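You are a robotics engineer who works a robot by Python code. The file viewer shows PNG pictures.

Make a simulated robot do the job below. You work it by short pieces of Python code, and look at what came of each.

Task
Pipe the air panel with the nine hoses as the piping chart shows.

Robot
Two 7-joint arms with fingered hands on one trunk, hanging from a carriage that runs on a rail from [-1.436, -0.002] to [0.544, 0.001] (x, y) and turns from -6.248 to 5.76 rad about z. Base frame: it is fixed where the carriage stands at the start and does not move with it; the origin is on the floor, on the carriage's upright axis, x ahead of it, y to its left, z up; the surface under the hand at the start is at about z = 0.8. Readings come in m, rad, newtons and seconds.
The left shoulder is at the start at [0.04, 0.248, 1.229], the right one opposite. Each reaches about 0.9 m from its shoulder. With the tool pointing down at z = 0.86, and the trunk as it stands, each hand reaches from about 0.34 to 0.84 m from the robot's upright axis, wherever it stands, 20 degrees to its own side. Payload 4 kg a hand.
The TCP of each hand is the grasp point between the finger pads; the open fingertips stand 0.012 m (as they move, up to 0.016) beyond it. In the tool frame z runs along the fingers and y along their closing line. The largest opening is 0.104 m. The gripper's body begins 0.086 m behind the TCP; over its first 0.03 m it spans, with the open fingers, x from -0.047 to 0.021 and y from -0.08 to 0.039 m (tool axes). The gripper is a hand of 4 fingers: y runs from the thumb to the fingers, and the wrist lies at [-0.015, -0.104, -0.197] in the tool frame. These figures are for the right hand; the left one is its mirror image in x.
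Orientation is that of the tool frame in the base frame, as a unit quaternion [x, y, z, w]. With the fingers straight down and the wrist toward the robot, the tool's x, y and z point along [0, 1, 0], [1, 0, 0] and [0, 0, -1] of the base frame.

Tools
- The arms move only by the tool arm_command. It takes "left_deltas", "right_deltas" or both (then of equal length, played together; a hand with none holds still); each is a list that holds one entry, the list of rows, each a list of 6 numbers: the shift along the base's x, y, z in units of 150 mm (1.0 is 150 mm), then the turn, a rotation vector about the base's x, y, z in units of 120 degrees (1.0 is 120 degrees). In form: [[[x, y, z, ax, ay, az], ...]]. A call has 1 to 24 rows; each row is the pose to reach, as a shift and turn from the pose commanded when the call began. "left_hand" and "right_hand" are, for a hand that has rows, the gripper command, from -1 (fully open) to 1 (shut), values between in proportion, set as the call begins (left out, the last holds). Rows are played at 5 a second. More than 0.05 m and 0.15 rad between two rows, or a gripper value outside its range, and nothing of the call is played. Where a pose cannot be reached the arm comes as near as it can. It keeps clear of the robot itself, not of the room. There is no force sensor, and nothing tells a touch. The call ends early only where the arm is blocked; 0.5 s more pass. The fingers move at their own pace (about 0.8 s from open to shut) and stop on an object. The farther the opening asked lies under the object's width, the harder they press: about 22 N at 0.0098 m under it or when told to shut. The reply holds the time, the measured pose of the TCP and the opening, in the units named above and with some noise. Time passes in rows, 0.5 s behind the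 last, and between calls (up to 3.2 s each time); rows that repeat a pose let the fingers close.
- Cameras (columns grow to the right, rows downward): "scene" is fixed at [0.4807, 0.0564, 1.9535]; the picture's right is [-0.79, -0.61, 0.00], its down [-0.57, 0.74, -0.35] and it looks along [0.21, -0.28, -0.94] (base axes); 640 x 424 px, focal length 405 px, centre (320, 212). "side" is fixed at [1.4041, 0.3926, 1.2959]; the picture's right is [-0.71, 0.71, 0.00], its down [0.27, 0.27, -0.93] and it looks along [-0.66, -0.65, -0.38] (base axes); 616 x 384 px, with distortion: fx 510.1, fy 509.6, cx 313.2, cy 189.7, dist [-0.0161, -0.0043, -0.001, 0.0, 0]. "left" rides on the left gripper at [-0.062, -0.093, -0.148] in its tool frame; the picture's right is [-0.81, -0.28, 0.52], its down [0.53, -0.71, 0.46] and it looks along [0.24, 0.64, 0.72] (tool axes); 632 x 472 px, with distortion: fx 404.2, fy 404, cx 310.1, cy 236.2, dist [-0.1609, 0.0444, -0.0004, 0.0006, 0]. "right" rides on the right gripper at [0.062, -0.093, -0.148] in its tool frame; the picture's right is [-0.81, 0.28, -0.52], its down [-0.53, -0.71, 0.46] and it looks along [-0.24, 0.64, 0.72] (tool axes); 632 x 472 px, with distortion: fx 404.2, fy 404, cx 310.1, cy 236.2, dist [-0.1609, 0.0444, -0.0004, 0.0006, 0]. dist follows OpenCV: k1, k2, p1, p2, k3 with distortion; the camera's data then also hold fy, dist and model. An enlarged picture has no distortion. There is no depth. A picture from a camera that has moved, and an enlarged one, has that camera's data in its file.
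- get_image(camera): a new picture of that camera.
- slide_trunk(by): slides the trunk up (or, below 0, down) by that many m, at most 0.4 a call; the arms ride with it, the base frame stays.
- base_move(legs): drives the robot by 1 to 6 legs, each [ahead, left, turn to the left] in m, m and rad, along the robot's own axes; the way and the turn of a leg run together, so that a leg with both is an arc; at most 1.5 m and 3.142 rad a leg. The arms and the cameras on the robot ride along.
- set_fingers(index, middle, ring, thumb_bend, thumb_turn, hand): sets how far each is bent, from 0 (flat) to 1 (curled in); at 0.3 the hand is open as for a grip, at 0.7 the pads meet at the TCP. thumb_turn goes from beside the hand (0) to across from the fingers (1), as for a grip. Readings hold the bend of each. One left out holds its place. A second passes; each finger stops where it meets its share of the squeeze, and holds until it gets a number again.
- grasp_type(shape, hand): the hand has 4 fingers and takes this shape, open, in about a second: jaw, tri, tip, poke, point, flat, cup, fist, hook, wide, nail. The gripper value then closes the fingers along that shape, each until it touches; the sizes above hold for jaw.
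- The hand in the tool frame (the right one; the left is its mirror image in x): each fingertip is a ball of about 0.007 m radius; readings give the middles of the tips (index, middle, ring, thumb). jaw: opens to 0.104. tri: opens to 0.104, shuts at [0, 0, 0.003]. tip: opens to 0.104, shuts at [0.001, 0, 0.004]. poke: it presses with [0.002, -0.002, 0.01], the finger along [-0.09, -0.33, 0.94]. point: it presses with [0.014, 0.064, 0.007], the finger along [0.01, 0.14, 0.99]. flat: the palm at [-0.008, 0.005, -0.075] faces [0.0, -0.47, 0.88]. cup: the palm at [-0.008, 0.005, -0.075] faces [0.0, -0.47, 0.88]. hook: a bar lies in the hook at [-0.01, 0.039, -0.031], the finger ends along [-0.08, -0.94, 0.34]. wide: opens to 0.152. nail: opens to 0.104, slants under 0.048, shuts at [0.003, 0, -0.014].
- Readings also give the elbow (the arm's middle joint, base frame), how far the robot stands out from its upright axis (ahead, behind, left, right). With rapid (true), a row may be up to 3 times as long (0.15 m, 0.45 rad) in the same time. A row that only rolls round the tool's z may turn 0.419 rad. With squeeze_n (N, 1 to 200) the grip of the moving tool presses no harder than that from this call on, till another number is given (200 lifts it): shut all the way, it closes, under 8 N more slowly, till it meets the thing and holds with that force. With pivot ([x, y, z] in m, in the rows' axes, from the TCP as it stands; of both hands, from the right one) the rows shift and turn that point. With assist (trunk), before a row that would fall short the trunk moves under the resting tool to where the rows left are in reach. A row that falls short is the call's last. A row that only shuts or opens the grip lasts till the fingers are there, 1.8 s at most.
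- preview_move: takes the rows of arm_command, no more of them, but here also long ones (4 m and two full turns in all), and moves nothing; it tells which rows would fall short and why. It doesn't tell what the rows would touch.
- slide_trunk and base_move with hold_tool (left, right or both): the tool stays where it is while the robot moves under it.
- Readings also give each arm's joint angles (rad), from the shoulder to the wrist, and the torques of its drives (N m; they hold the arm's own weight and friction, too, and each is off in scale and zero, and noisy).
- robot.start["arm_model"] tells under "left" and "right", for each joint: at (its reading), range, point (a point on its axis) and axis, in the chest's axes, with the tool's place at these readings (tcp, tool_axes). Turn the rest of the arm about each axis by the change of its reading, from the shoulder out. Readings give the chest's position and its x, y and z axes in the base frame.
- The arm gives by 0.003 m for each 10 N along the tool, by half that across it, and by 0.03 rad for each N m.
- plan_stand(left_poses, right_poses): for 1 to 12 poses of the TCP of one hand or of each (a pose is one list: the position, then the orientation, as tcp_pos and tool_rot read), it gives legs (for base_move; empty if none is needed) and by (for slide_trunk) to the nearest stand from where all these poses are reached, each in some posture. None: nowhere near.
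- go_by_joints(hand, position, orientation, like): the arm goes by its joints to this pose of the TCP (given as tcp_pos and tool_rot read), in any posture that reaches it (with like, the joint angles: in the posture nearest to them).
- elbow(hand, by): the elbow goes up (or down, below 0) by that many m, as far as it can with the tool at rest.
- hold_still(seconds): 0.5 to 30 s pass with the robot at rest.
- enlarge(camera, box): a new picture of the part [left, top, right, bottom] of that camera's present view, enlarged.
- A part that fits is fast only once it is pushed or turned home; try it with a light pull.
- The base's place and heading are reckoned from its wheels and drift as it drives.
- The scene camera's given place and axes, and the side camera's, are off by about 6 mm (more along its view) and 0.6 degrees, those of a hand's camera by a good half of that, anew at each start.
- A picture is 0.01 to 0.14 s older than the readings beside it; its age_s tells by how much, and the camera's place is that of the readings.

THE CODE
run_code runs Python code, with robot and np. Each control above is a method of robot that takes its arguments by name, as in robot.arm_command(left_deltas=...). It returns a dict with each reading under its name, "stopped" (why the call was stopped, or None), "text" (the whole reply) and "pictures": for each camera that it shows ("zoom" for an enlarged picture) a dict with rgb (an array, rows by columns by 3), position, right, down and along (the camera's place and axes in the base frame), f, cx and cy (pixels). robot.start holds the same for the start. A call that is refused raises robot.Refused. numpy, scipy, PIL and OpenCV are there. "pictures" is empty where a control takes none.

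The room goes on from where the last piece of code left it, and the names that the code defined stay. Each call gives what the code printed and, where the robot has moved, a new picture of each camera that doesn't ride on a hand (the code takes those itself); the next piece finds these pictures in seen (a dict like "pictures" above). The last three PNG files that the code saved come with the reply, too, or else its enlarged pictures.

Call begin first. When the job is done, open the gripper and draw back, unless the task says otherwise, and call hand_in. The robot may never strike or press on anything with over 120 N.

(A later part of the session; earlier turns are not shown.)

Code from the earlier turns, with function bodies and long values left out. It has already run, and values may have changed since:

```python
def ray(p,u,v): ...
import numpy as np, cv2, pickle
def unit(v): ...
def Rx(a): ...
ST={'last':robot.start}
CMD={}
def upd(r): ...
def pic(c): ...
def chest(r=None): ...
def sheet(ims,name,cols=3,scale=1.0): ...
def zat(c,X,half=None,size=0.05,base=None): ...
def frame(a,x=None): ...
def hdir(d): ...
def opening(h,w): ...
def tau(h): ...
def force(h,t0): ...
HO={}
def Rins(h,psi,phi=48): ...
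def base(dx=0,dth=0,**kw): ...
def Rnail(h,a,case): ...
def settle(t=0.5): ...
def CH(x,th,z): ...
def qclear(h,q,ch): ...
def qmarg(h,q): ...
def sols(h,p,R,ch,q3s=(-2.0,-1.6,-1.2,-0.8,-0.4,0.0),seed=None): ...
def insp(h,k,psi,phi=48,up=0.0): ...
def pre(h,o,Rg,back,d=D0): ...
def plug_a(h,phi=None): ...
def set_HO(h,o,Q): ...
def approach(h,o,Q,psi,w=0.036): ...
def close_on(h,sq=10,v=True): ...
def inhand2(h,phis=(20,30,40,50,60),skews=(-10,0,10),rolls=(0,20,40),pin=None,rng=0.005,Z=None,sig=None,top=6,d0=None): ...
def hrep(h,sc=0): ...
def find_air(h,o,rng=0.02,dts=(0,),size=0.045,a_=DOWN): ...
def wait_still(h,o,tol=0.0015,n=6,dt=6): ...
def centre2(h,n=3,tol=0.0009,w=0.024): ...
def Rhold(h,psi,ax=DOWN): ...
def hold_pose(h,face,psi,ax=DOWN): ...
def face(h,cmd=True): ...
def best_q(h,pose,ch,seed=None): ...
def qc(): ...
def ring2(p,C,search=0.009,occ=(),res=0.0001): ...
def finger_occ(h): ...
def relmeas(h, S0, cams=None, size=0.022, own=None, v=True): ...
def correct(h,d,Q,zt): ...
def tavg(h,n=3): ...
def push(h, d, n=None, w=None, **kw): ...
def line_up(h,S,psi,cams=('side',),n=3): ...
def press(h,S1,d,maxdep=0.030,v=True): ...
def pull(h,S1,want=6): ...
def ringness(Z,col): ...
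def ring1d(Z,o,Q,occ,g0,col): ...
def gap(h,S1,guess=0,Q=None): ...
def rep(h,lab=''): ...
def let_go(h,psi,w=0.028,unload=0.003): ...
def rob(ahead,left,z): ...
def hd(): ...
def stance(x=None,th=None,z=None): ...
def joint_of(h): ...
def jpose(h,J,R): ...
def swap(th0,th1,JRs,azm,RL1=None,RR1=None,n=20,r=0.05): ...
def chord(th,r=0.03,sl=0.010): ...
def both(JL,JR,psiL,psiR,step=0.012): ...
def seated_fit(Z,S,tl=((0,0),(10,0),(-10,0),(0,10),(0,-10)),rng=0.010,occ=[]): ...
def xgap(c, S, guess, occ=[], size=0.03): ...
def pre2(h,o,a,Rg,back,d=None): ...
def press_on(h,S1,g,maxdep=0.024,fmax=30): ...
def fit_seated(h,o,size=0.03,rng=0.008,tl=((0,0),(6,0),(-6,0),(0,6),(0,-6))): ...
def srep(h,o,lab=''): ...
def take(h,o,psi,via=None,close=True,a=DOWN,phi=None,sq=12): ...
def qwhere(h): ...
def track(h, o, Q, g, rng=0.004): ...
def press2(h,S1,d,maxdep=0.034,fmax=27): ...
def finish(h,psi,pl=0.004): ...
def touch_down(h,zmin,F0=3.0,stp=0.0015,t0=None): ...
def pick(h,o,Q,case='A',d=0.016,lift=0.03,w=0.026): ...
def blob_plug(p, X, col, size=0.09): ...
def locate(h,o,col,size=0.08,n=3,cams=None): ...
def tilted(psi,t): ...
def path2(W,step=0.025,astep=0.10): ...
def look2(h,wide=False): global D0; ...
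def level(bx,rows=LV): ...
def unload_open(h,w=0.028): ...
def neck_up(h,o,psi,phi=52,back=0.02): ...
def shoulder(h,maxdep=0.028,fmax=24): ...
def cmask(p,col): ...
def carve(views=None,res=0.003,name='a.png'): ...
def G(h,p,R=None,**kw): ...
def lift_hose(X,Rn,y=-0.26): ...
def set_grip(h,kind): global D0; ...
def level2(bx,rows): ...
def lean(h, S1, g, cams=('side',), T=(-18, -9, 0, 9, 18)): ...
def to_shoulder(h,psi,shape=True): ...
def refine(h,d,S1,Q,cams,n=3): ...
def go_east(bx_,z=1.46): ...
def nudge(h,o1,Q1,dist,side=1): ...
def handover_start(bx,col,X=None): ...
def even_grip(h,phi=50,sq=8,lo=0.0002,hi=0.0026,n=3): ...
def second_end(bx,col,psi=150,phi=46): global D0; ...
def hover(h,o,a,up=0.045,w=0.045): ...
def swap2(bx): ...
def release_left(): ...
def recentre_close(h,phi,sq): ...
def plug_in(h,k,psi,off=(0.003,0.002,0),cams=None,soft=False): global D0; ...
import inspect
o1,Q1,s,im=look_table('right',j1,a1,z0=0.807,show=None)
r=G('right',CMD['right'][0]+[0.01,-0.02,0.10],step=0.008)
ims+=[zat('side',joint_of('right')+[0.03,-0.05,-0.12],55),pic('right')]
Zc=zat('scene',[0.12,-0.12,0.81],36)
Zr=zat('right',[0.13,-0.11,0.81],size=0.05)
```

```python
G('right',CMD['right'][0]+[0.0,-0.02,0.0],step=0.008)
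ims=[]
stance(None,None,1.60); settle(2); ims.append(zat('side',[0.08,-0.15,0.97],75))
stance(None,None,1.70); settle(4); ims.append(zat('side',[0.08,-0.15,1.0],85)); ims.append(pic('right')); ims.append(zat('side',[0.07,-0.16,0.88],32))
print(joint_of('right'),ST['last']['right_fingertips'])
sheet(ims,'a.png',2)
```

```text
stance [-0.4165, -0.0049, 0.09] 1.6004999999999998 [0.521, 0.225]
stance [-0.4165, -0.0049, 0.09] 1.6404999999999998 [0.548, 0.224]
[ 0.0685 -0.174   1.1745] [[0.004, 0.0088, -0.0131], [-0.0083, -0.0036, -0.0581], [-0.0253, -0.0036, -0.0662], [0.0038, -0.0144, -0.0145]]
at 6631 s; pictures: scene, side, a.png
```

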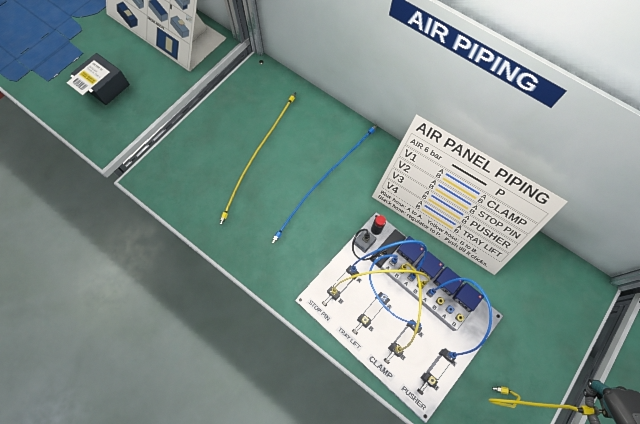

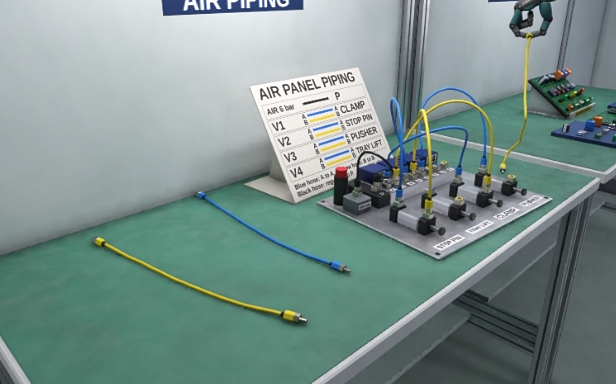

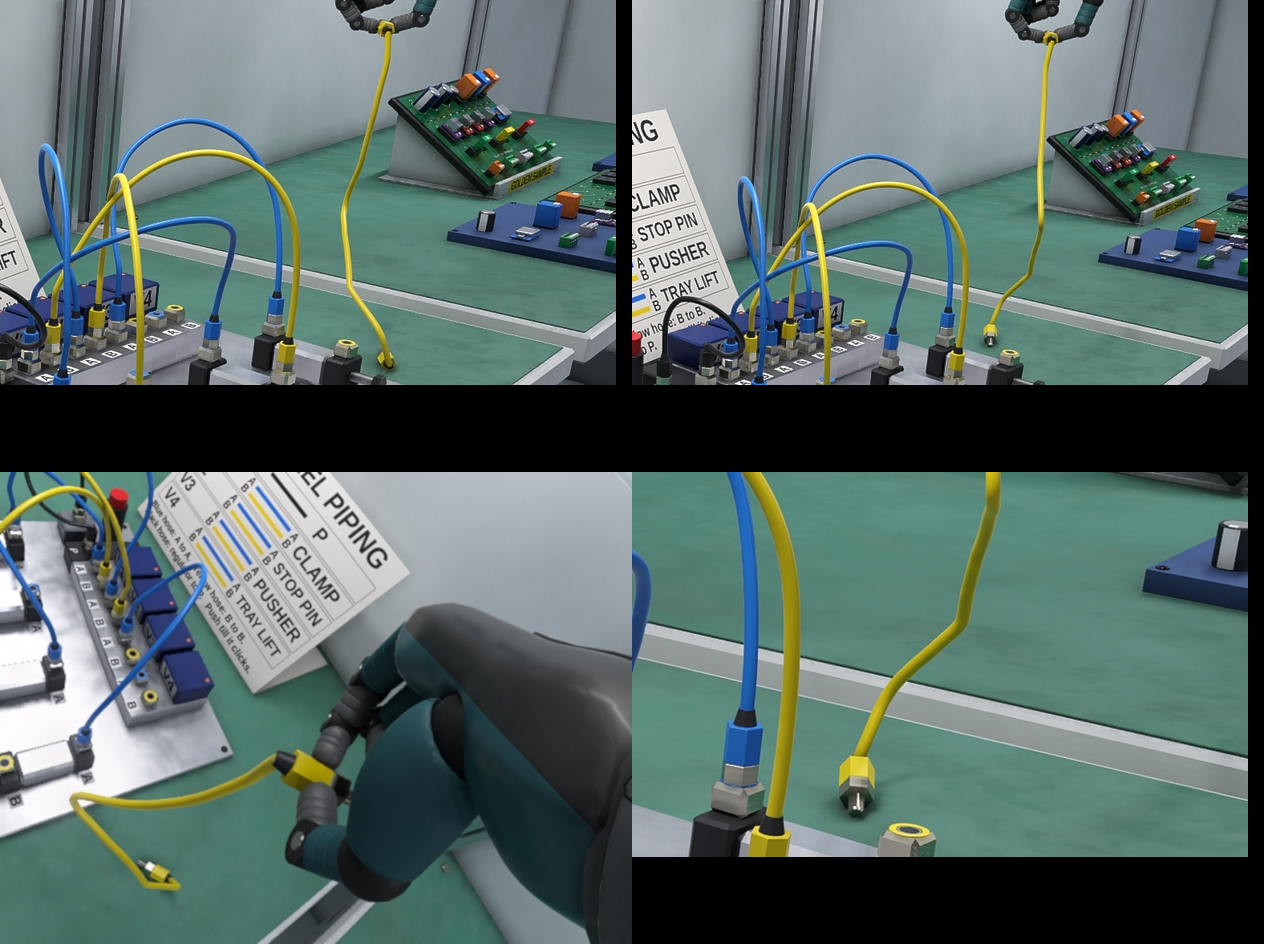

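```python
x,R=CMD['right']; 
p,R2=jpose('right',joint_of('right')+[0.0,0.0,0.09],R@Rx(-20)); r=G('right',p,R2,step=0.008); settle(6); print(r['right_joint angles'])
Zs=zat('side',[0.07,-0.17,0.95],45); Zc=zat('scene',[0.07,-0.17,0.95],45)
sheet([Zs,Zc,pic('right'),zat('side',[0.07,-0.17,1.08],85)],'a.png',2)
```

```text
[0.105, 0.286, -0.658, 1.967, -0.754, -1.925, 1.452]
at 6643 s; pictures: scene, side, a.png
```

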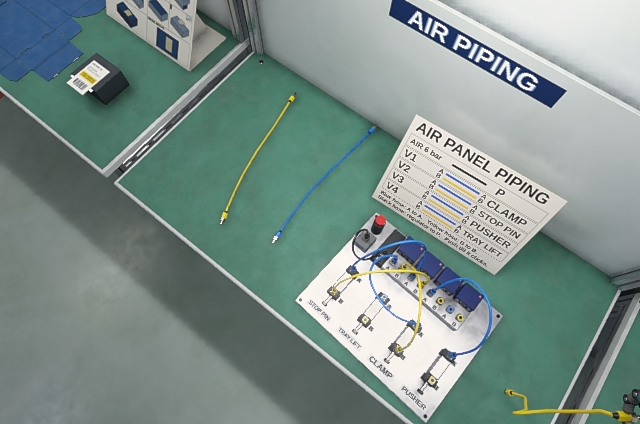

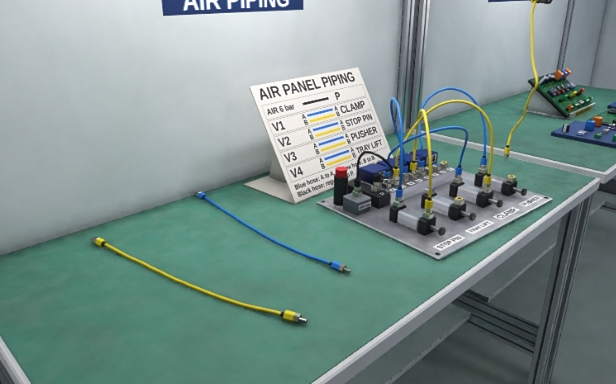

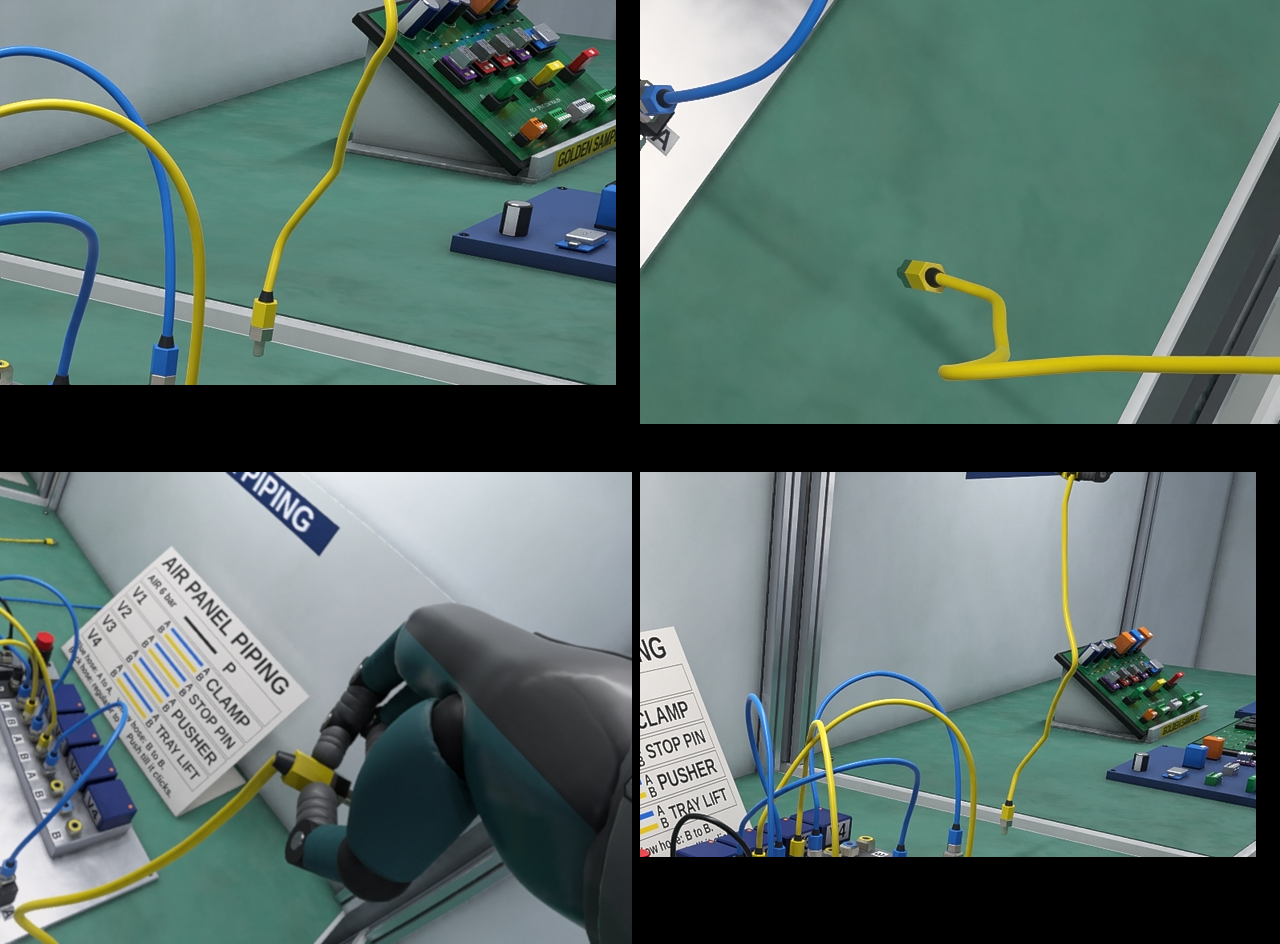

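```python
J=joint_of('right'); Rn=Rnail('right',hdir(-95),'A')
r=G('right',*jpose('right',J+[0,0,0.03],Rn@Rx(-35)),step=0.01,astep=0.05); print(r['right_joint angles'],r['right_fingertips'])
r=G('right',*jpose('right',[0.09,-0.19,1.54],Rn@Rx(-50)),step=0.01,astep=0.05); settle(3); print(r['right_joint angles'],r['right_fingertips'],qwhere('right'))
sheet([pic('right'),zat('side',[0.07,-0.17,1.12],70)],'a.png',2)
```

```text
[-0.119, 0.859, -0.623, 2.25, -0.644, -1.084, 1.412] [[0.0044, 0.0079, -0.0134], [-0.0083, -0.0036, -0.0581], [-0.0253, -0.0036, -0.0662], [0.0024, -0.0145, -0.0132]]
NOT MOVED right hand would fall short: row 3 (row 3: joint 4 at its end (1 is at the shoulder); short by 0.083 m and 0.07 rad; the last pose is in reach with the trunk moved by -0.2 m; with assist the robot looks for a place from which the rows are in reach)
right fingertips at the last pose, as now bent (base frame): [[0.093, -0.211, 1.546], [0.051, -0.22, 1.566], [0.043, -0.235, 1.571], [0.078, -0.211, 1.53]]
Traceback (most recent call last):
  File "code698", line 3, in <module>
    r=G('right',*jpose('right',[0.09,-0.19,1.54],Rn@Rx(-50)),step=0.01,astep=0.05); settle(3); print(r['right_joint angles'],r['right_fingertips'],qwhere('right'))
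  File "code624", line 3, in G
    if r is None or r['bad']: raise RuntimeError('move of '+h+' failed')
                              ^^^^^^^^^^^^^^^^^^^^^^^^^^^^^^^^^^^^^^^^^^
RuntimeError: move of right failed
at 6649 s; pictures: scene, side
```

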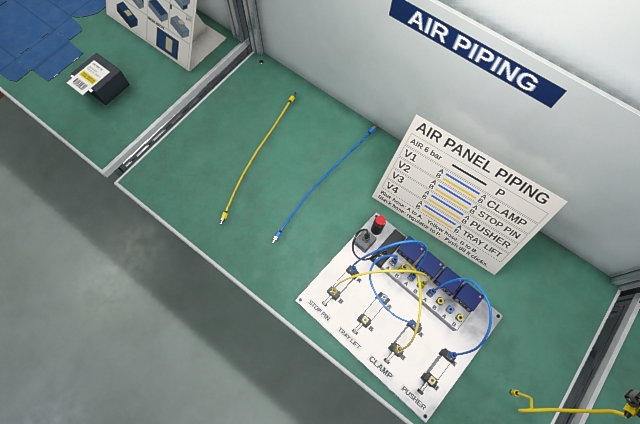

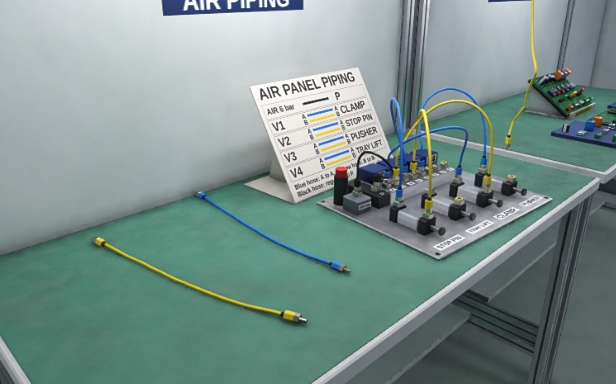

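```python
base(dx=-0.08,hold_tool='right')
r=G('right',*jpose('right',[0.10,-0.19,1.55],Rn@Rx(-50)),step=0.01,astep=0.05); settle(3); print(r['right_joint angles'],r['right_fingertips'],qwhere('right'))
sheet([pic('right'),zat('side',[0.07,-0.17,1.12],70)],'a.png',2)
```

```text
[0.401, 0.864, -0.452, 2.311, -0.206, -1.187, 1.051] [[0.0044, 0.0079, -0.0134], [-0.0083, -0.0036, -0.0581], [-0.0253, -0.0036, -0.0662], [0.0024, -0.0145, -0.0132]] [(0.124, [-0.303, -0.471, 1.449], 0.06, 2), (0.157, [-0.24, -0.385, 1.496], 0.055, 3), (0.192, [-0.343, -0.403, 1.507], 0.06, 1)]
at 6664 s; pictures: scene, side, a.png
```

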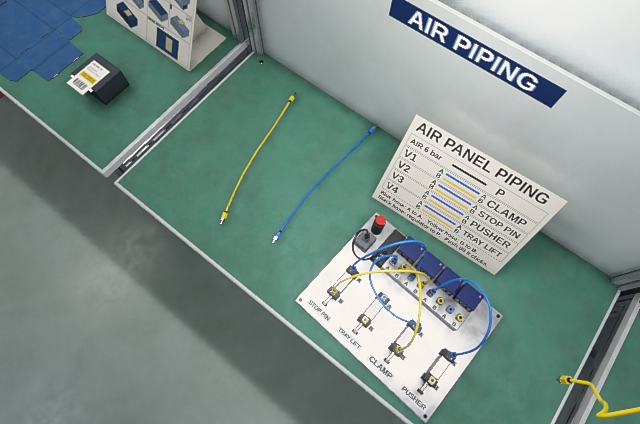

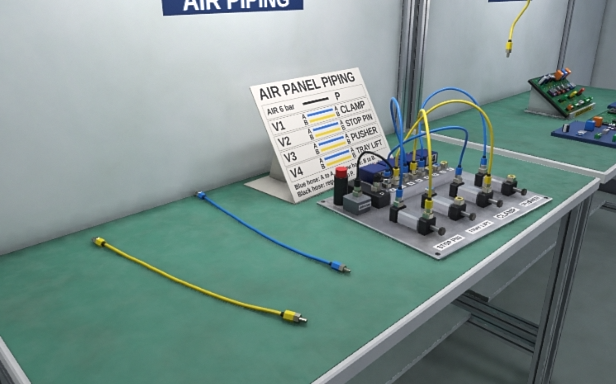

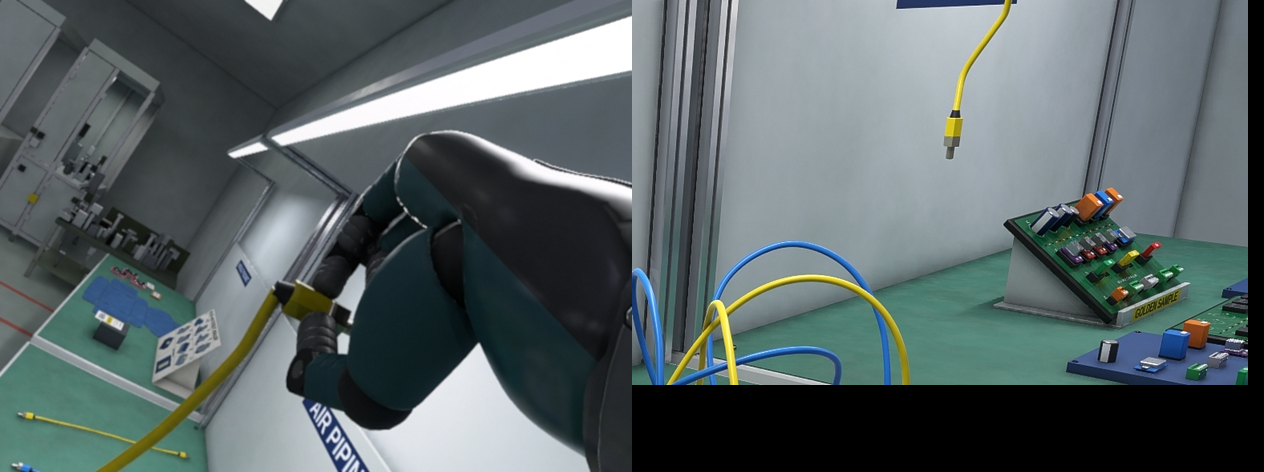

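```python
P1=pic('right')
r=G('right',CMD['right'][0]+[0,0.05,-0.02],step=0.008,astep=0.05); settle(1); P2=pic('right')
print(P1['position'],P2['position'],r['right_elbow'])
sheet([P1,P2],'a.png',2,scale=1.3)
```

```text
[-0.0596 -0.1376  1.5658] [-0.0607 -0.0867  1.5476] [-0.2825, -0.431, 1.4236]
at 6668 s; pictures: scene, side, a.png
```

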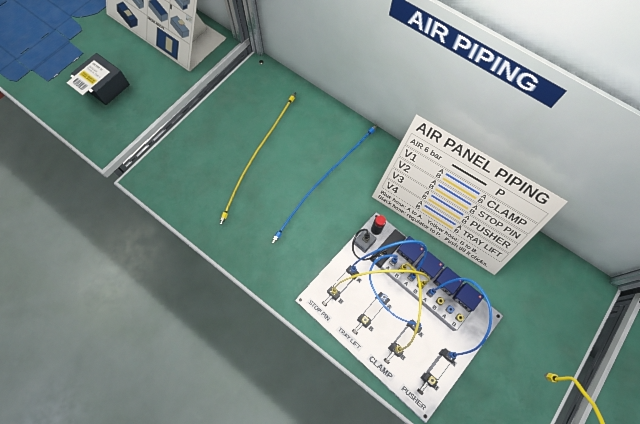

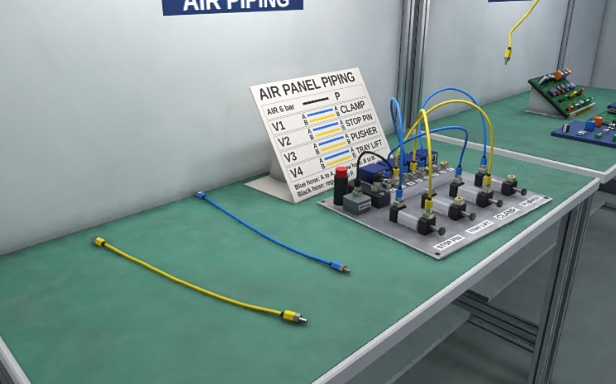

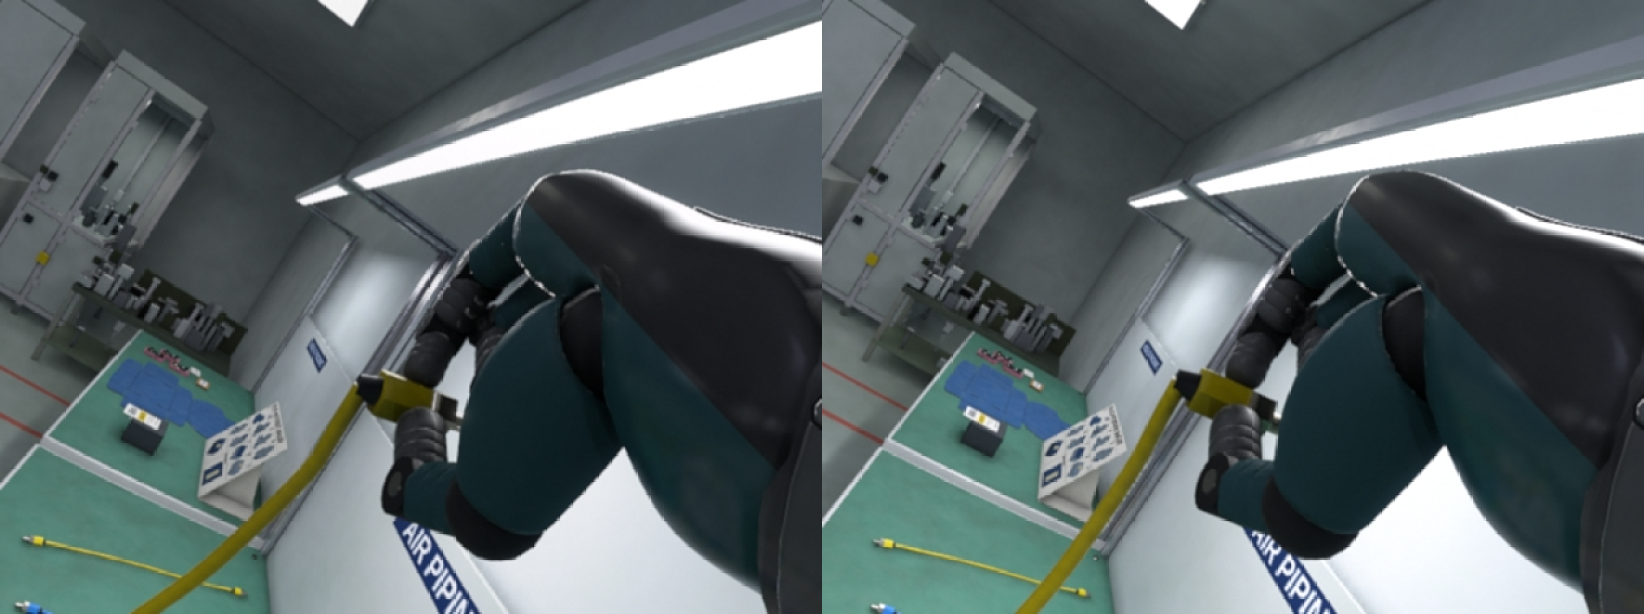

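```python
def lamp(uv1,uv2):
    d1=ray(P1,uv1[0]/1.3,uv1[1]/1.3); d2=ray(P2,(uv2[0]-822)/1.3,uv2[1]/1.3)
    d1=d1[-1] if isinstance(d1,tuple) else d1; d2=d2[-1] if isinstance(d2,tuple) else d2
    A=np.c_[d1[1:],-d2[1:]]; t=np.linalg.solve(A,(np.array(P2['position'])-P1['position'])[1:]); return np.array(P1['position'])+d1*t[0]
print(lamp((815,23),(1637,78)),lamp((815,93),(1637,132)))
```

```text
[ 0.1258 -0.3045  1.8089] [ 0.1504 -0.3521  1.8106]
at 6668 s; pictures: none, as the robot has not moved
```

```python
print(CMD['left'][0])
stance(0.32); settle(2); print(joint_of('right'),ST['last']['right_fingertips'])
Rn=Rnail('right',hdir(-90),'A')
for x_,th in ((0.36,5),(0.42,0),(0.45,-10)):
    print(x_,th,[best_q('right',jpose('right',J_,Rn@Rx(t_)),CH(x_,th,z_),[0.4,0.8,-0.5,2.0,-0.3,-1.2,1.0]) for J_,t_,z_ in (([0.88,-0.10,1.24],-35,1.45),([0.92,-0.45,0.83],0,1.40))])
sheet([pic('right')],'a.png',1)
```

```text
[-0.0904  0.2184  1.3413]
stance [0.3133, -0.002, 0.086] 1.6415 [0.628, 0.165]
[ 0.9108 -0.1406  1.5305] [[0.0044, 0.0079, -0.0134], [-0.0083, -0.0036, -0.0581], [-0.0253, -0.0036, -0.0662], [0.0033, -0.0141, -0.0138]]
0.36 5 [([0.26, 0.69, -0.66, 2.38, -0.3, -1.33, 1.01], np.float64(0.0), 0.14, 0.151), ([0.43, 1.03, -1.02, 1.14, 0.97, -0.3, 0.39], np.float64(0.0001), 1.1, 0.065)]
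0.42 0 [([0.23, 0.65, -0.77, 2.48, -0.38, -1.38, 0.98], np.float64(0.0), 0.03, 0.143), ([0.33, 1.04, -0.95, 1.29, 0.78, -0.33, 0.52], np.float64(0.0002), 1.22, 0.06)]
0.45 -10 [([0.3, 0.53, -0.9, 2.44, -0.39, -1.34, 0.9], np.float64(0.0001), 0.08, 0.149), ([0.48, 0.89, -1.04, 1.25, 0.84, -0.4, 0.33], np.float64(0.0001), 1.22, 0.056)]
at 6679 s; pictures: scene, side, a.png
```

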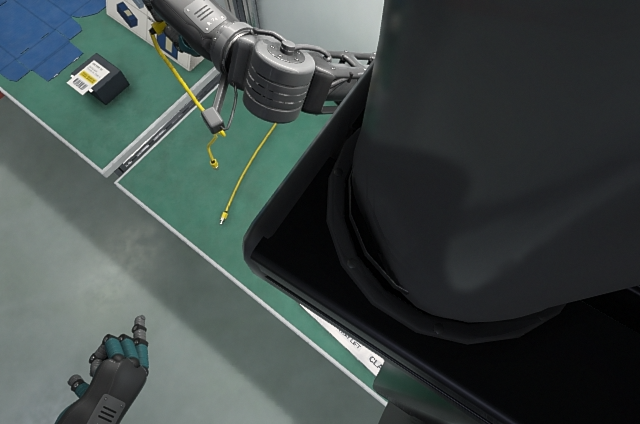

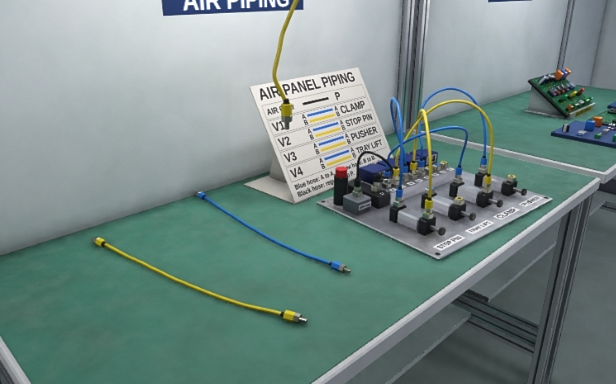

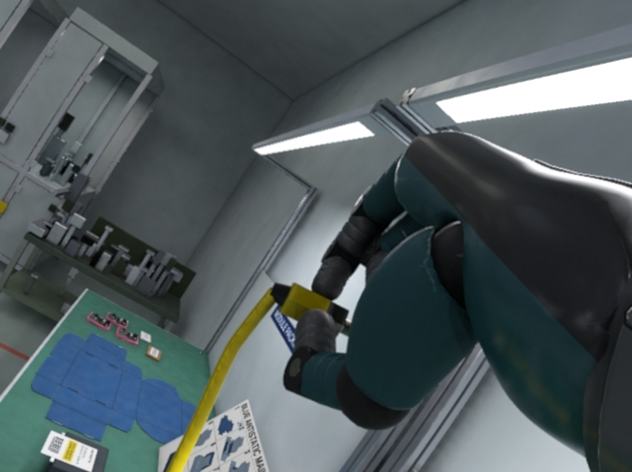

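```python
bx=0.32
stance(None,-14); stance(None,None,1.47)
Rn=Rnail('right',hdir(-105),'A')
r=G('right',*jpose('right',[0.88,-0.235,1.33],Rn@Rx(-40)),step=0.01,astep=0.05); print(r['right_joint angles'],qwhere('right'))
upd(robot.grasp_type(shape='tip',hand='left'))
r=G('left',[0.77,-0.07,1.04],Rins('left',150,51),step=0.025,grip=opening('left',0.05)); print(r['left_joint angles'],qwhere('left')); settle(6)
o2,ims=locate('left',joint_of('right')+[0,0.01,-0.40],'B',0.085,n=2); print(o2)
sheet(ims+[pic('left')],'a.png',3,scale=0.8)
```

```text
stance [0.3158, 0.0021, -0.242] 1.6415 [0.58, 0.119]
stance [0.3158, 0.0021, -0.242] 1.4705 [0.426, 0.118]
[0.611, 0.496, -0.728, 2.098, -0.206, -1.271, 0.909] [(0.167, [0.442, -0.428, 1.241], 0.06, 2), (0.22, [0.398, -0.375, 1.31], 0.06, 1), (0.24, [0.52, -0.36, 1.295], 0.055, 3)]
[0.415, 0.805, -1.11, 1.943, 0.789, -0.372, -1.192] [(0.263, [0.683, 0.087, 1.084], 0.025, 6), (0.273, [0.707, 0.023, 1.136], 0.04, 7), (0.314, [0.697, 0.092, 1.175], 0.055, 5)]
  [ 0.8598 -0.2371  0.9225] [0.001, 0.001]
  [ 0.8598 -0.2371  0.9225] [0.001, 0.001]
[ 0.8598 -0.2371  0.9045]
at 6699 s; pictures: scene, side, a.png
```

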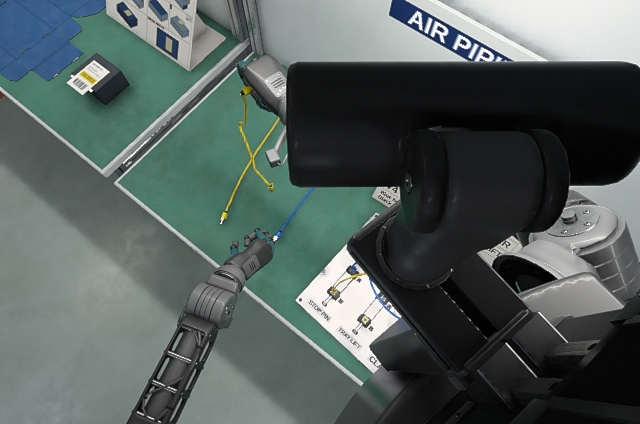

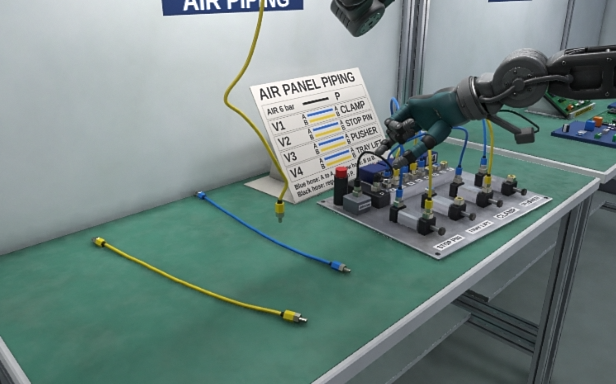

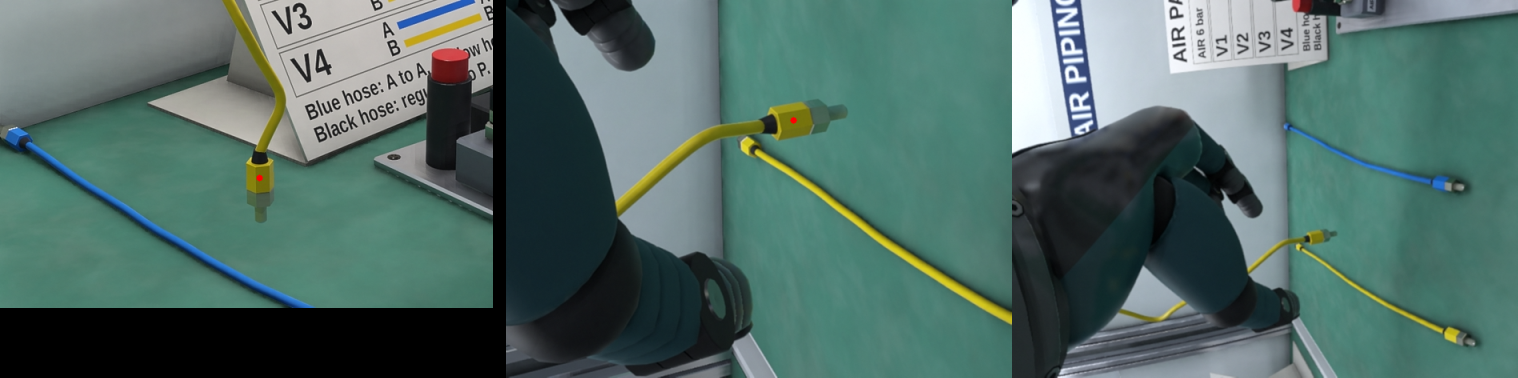

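```python
ST['col']='B'; set_grip('left','tip'); ok,im2=take('left',o2,150,phi=55,sq=200); print(ok,joint_of('left'),joint_of('right'))
sheet(im2[-2:]+[pic('right')],'a.png',3,scale=0.8)
```

```text
[0.581, 0.321, -1.279, 1.323, 0.789, -0.19, -1.293] [0.16, 0.167]
air [ 0.861  -0.2354  0.9064] moved [1.2 1.7 1.9] [-0.04  0.06 -1.  ] score 0.76 corner az 31
spread [0.1 0.1 0.1]
psi 152 o [ 0.8608 -0.2352  0.9065] [-0.03  0.05 -1.  ]
left pinch pt [ 3.2 -0.2  5.9] tip [-21.4  -0.4  23.1] phi 55.2 skew -0.5 roll(30=flat) 30 score 0.82
left pinch pt [-4.2 -4.7 -2.5] tip [-28.9  -4.8  14.6] phi 55.3 skew -0.3 roll(30=flat) 30 score 0.86
left pinch pt [ 0.5 -2.9  5.5] tip [-24.   -3.   22.8] phi 54.9 skew -0.2 roll(30=flat) 5 score 0.85
left pinch pt [0.4 1.3 4.5] tip [-24.2   1.   21.7] phi 55.1 skew -0.5 roll(30=flat) 5 score 0.84
left pinch pt [ 0.9 -0.1  3.5] tip [-23.7  -0.3  20.6] phi 55.1 skew -0.4 roll(30=flat) 5 score 0.84
opening 0.012 [[-0.0021, 0.0137, 0.0046], [0.0075, -0.0011, -0.0574], [0.0245, -0.0032, -0.0651], [-0.0003, -0.0099, 0.0026]]
left pinch pt [1.  1.2 3.7] tip [-23.2  -2.8  21. ] phi 54.5 skew -7.5 roll(30=flat) 28 score 0.83
True [ 0.8633 -0.234   0.9407] [ 0.88  -0.235  1.33 ]
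at 6722 s; pictures: scene, side, a.png
```

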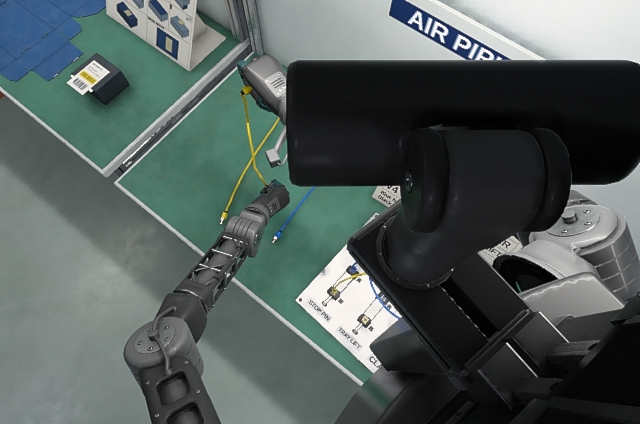

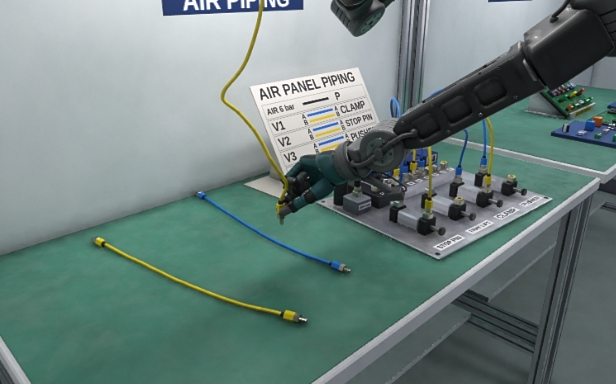

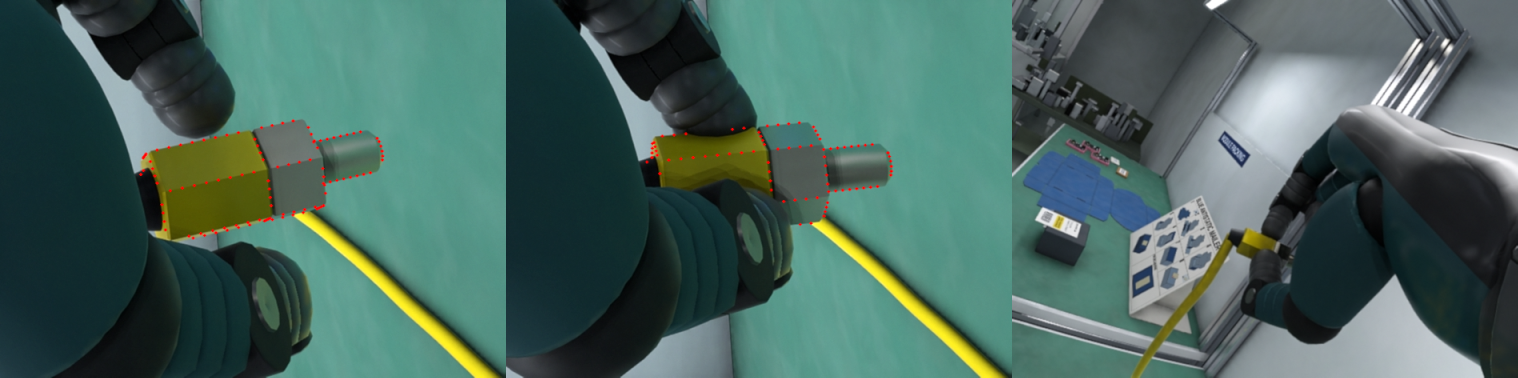

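```python
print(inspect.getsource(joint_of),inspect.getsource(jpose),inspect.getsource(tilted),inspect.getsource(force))
Zr=zat('right',joint_of('right'),size=0.03); 
x,R=CMD['right']; print(HO['right'])
def Rpull(h,u,out):
    a=HO[h][1][:,2]; A=frame(a,np.array([0,0,-1.])); B=frame(u,unit(np.array(out,float)-u*(u@np.array(out,float)))); return B@A.T
qR_=ST['last']['right_joint angles']; qL_=ST['last']['left_joint angles']
for el in (20,35,50,65):
    u=np.array([0,np.cos(np.radians(el)),-np.sin(np.radians(el))]); c=np.array([0.87,-0.24,1.13])
    for outR in ([-1,0,1.2],[-1,0.5,0.5]):
        for outL in ([-1,0,0.3],[-1,0.5,0.8]):
            print(el,outR,outL,best_q('right',jpose('right',c-u*0.22,Rpull('right',-u,outR)),chest(),qR_),best_q('left',jpose('left',c+u*0.22,Rpull('left',u,outL)),chest(),qL_))
sheet([Zr],'a.png',1)
```

```text
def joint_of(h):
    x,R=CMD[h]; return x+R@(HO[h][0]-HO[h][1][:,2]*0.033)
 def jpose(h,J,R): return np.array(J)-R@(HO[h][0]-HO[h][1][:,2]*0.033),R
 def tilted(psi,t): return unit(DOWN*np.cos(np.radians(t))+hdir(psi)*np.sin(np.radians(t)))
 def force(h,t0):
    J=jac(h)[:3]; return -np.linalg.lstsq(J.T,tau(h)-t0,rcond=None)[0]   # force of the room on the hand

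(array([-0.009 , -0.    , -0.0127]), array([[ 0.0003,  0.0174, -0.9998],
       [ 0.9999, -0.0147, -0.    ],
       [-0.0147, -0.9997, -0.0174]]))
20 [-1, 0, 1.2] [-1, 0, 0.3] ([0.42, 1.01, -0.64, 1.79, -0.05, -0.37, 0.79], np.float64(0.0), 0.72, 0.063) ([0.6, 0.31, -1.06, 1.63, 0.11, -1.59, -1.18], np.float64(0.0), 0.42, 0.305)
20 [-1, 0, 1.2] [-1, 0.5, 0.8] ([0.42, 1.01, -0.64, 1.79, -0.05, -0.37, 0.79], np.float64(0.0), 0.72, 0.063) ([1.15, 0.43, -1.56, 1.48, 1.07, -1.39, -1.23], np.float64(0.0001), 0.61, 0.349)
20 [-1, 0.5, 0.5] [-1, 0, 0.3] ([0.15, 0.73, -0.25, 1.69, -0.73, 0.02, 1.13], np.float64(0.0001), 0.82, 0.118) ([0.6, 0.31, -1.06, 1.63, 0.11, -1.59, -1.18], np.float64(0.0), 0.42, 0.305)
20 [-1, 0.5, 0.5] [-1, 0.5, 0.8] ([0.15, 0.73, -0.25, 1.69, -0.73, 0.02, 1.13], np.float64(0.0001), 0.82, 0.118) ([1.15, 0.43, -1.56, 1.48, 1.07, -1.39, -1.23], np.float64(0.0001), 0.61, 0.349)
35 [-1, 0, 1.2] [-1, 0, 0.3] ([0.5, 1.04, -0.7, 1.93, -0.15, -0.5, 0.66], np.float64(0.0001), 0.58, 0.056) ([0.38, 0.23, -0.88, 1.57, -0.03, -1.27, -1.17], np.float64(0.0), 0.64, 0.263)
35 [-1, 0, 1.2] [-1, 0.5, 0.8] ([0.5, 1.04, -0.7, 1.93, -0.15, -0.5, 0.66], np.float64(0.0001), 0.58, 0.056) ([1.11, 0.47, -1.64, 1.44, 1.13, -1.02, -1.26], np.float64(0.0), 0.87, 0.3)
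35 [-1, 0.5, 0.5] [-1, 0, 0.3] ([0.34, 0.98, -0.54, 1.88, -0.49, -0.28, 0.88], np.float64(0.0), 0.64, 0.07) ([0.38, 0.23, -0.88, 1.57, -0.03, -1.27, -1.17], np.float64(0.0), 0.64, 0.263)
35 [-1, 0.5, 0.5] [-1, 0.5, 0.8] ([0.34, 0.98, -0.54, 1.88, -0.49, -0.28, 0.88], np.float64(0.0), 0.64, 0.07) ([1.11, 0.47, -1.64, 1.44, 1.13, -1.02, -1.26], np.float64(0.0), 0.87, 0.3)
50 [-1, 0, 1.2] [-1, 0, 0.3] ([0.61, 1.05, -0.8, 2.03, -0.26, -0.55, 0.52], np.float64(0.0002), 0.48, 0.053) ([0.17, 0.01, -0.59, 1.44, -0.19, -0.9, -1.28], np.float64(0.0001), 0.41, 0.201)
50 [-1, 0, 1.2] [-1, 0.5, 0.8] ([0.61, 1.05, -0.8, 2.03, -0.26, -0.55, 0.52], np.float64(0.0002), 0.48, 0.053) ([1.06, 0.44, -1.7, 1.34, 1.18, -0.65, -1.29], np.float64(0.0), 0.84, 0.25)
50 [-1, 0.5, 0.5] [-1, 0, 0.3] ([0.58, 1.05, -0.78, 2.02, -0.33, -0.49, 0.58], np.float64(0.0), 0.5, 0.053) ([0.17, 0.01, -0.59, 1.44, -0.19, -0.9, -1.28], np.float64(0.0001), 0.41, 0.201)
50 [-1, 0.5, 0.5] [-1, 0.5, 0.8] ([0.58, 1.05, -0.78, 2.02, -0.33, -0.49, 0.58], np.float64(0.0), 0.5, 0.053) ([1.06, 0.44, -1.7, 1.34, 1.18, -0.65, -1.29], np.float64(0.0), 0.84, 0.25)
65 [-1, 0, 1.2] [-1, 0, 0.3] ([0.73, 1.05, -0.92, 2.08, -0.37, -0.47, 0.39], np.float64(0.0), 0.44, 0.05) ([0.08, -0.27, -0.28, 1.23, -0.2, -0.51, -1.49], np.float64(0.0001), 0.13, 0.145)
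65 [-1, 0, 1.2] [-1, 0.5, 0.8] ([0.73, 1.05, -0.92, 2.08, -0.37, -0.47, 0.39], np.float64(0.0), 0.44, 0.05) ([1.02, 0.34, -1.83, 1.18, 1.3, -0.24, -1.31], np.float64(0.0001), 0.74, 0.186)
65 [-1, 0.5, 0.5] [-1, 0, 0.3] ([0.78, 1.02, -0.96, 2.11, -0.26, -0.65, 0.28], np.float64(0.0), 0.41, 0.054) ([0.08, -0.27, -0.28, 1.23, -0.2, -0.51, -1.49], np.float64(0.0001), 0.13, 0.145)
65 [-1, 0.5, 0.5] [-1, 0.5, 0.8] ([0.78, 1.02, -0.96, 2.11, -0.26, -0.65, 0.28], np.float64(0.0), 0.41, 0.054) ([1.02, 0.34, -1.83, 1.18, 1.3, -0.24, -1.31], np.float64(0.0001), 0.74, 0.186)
at 6722 s; pictures: a.png
```

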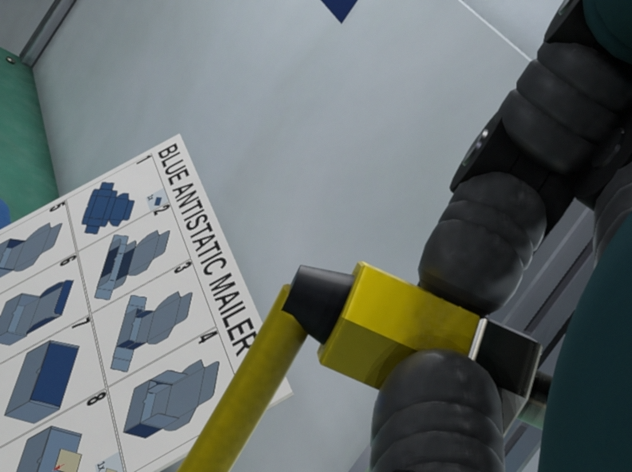

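```python
el=50; u=np.array([0,np.cos(np.radians(el)),-np.sin(np.radians(el))]); c=np.array([0.87,-0.20,1.10])
RR=Rpull('right',-u,[-1,0.5,0.5]); RL=Rpull('left',u,[-1,0.5,0.8])
def span(L,step=0.012): return path2([(jpose('left',c+u*L/2,RL),jpose('right',c-u*L/2,RR))],step=step,astep=0.05)
r=span(0.39); settle(1); print(r['right_joint angles'],r['left_joint angles'],qc())
ims=[zat('side',c,90)]
r=span(0.41,0.004); settle(0.5); tL,tR=tau('left'),tau('right')
for L in (0.42,0.43):
    r=span(L,0.003); settle(0.5); print(L,np.round(force('left',tL)@u,1),np.round(force('right',tR)@u,1),r['right_fingertips'][0],r['right_fingertips'][3])
ims+=[zat('side',c,90),zat('right',joint_of('right'),size=0.04),look2('left')]
sheet(ims,'a.png',2)
```

```text
[0.534, 0.925, -0.871, 2.011, -0.543, -0.583, 0.653] [1.026, 0.499, -1.691, 1.368, 1.18, -0.625, -1.33] [0.239, 0.076]
0.42 -0.3 1.1 [0.0044, 0.0079, -0.0134] [0.002, -0.0139, -0.014]
0.43 -0.5 1.0 [0.0044, 0.0079, -0.0134] [0.002, -0.0139, -0.014]
left pinch pt [0.5 1.3 3.9] tip [-24.2  -1.   20.7] phi 55.8 skew -4.5 roll(30=flat) 31 score 0.83
at 6732 s; pictures: scene, side, a.png
```

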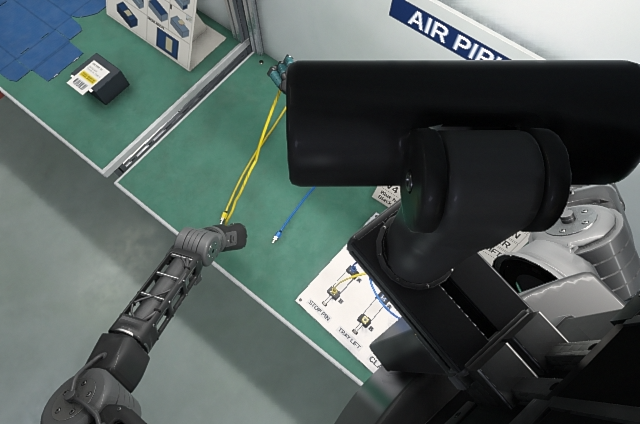

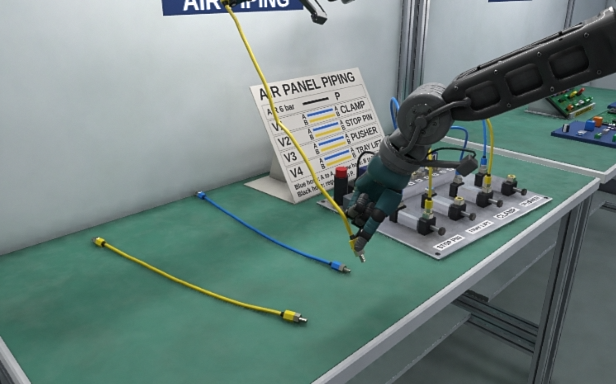

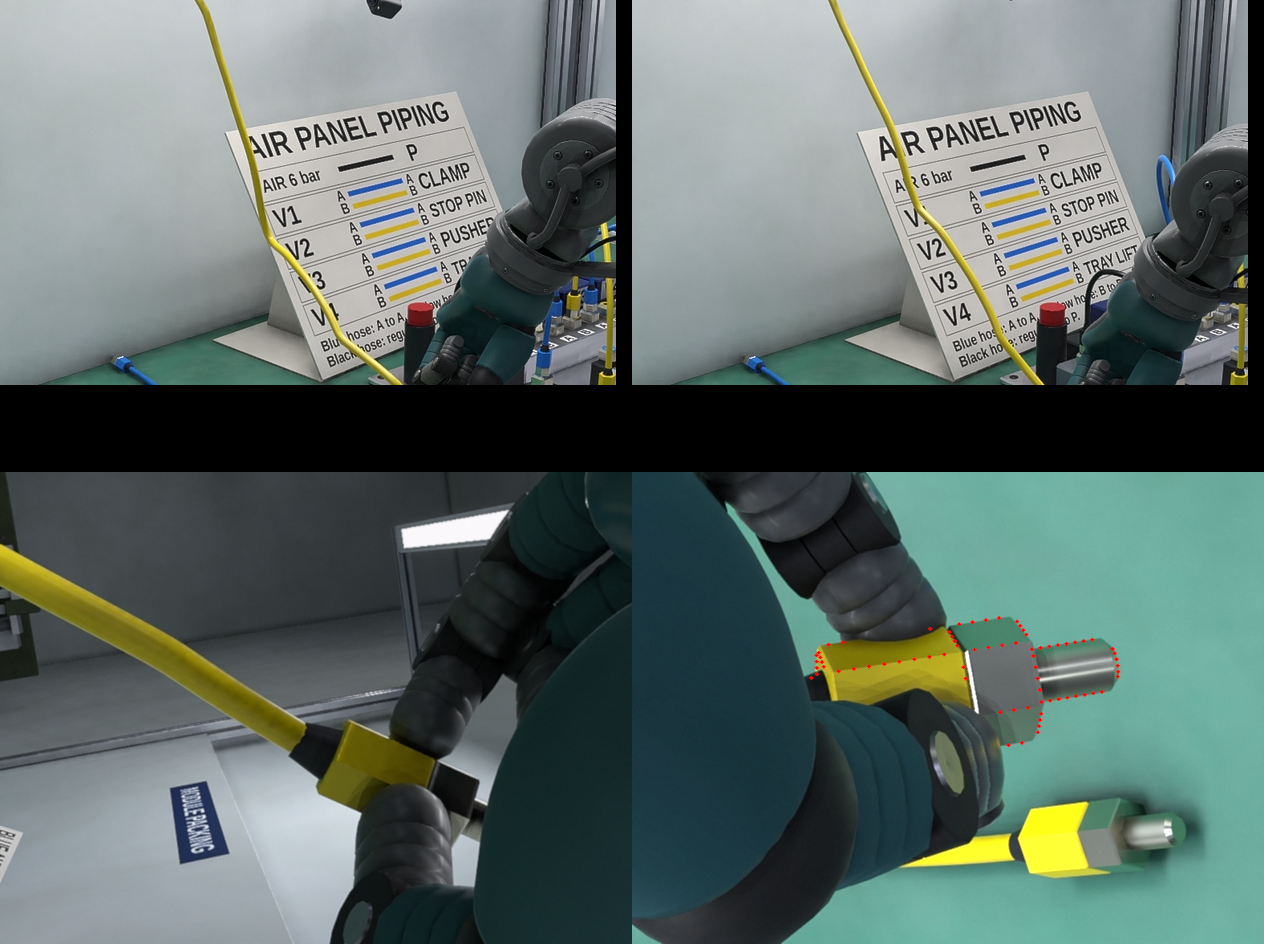

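```python
ims=[]
for L in np.arange(0.433,0.456,0.003):
    r=span(L,0.0015); settle(0.3); fl,fr_=force('left',tL)@u,force('right',tR)@u; print(round(L,3),round(fl,1),round(fr_,1),r['right_fingertips'][0],r['right_fingertips'][3],r['left_fingertips'][0],r['left_fingertips'][3])
    if (fr_-fl)/2>5: break
settle(3); ims.append(zat('side',c,90)); ims.append(zat('right',joint_of('right'),size=0.04))
span(0.38,0.006); settle(2); ims.append(zat('side',c,90)); ims.append(pic('right')); look2('left')
sheet(ims,'a.png',2)
```

```text
0.433 -1.7 1.9 [0.0044, 0.0079, -0.0134] [0.002, -0.0139, -0.014] [-0.0021, 0.0137, 0.0046] [-0.0026, -0.0081, 0.0027]
0.436 -2.0 2.9 [0.0044, 0.0079, -0.0134] [0.002, -0.0139, -0.014] [-0.0021, 0.0137, 0.0046] [-0.0006, -0.0089, 0.0022]
0.439 -4.4 5.0 [0.0044, 0.0079, -0.0134] [0.002, -0.0139, -0.014] [-0.0021, 0.0137, 0.0046] [-0.0006, -0.0089, 0.0022]
0.442 -5.0 4.8 [0.0044, 0.0079, -0.0134] [0.002, -0.0139, -0.014] [-0.0021, 0.0137, 0.0046] [-0.0006, -0.0089, 0.0022]
0.445 -6.5 6.8 [0.0044, 0.0079, -0.0134] [0.002, -0.0139, -0.014] [-0.0021, 0.0137, 0.0046] [-0.0006, -0.0089, 0.0022]
left pinch pt [1.5 2.4 3.6] tip [-22.8  -4.   19.9] phi 56.0 skew -12.4 roll(30=flat) 31 score 0.93
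at 6745 s; pictures: scene, side, a.png
```

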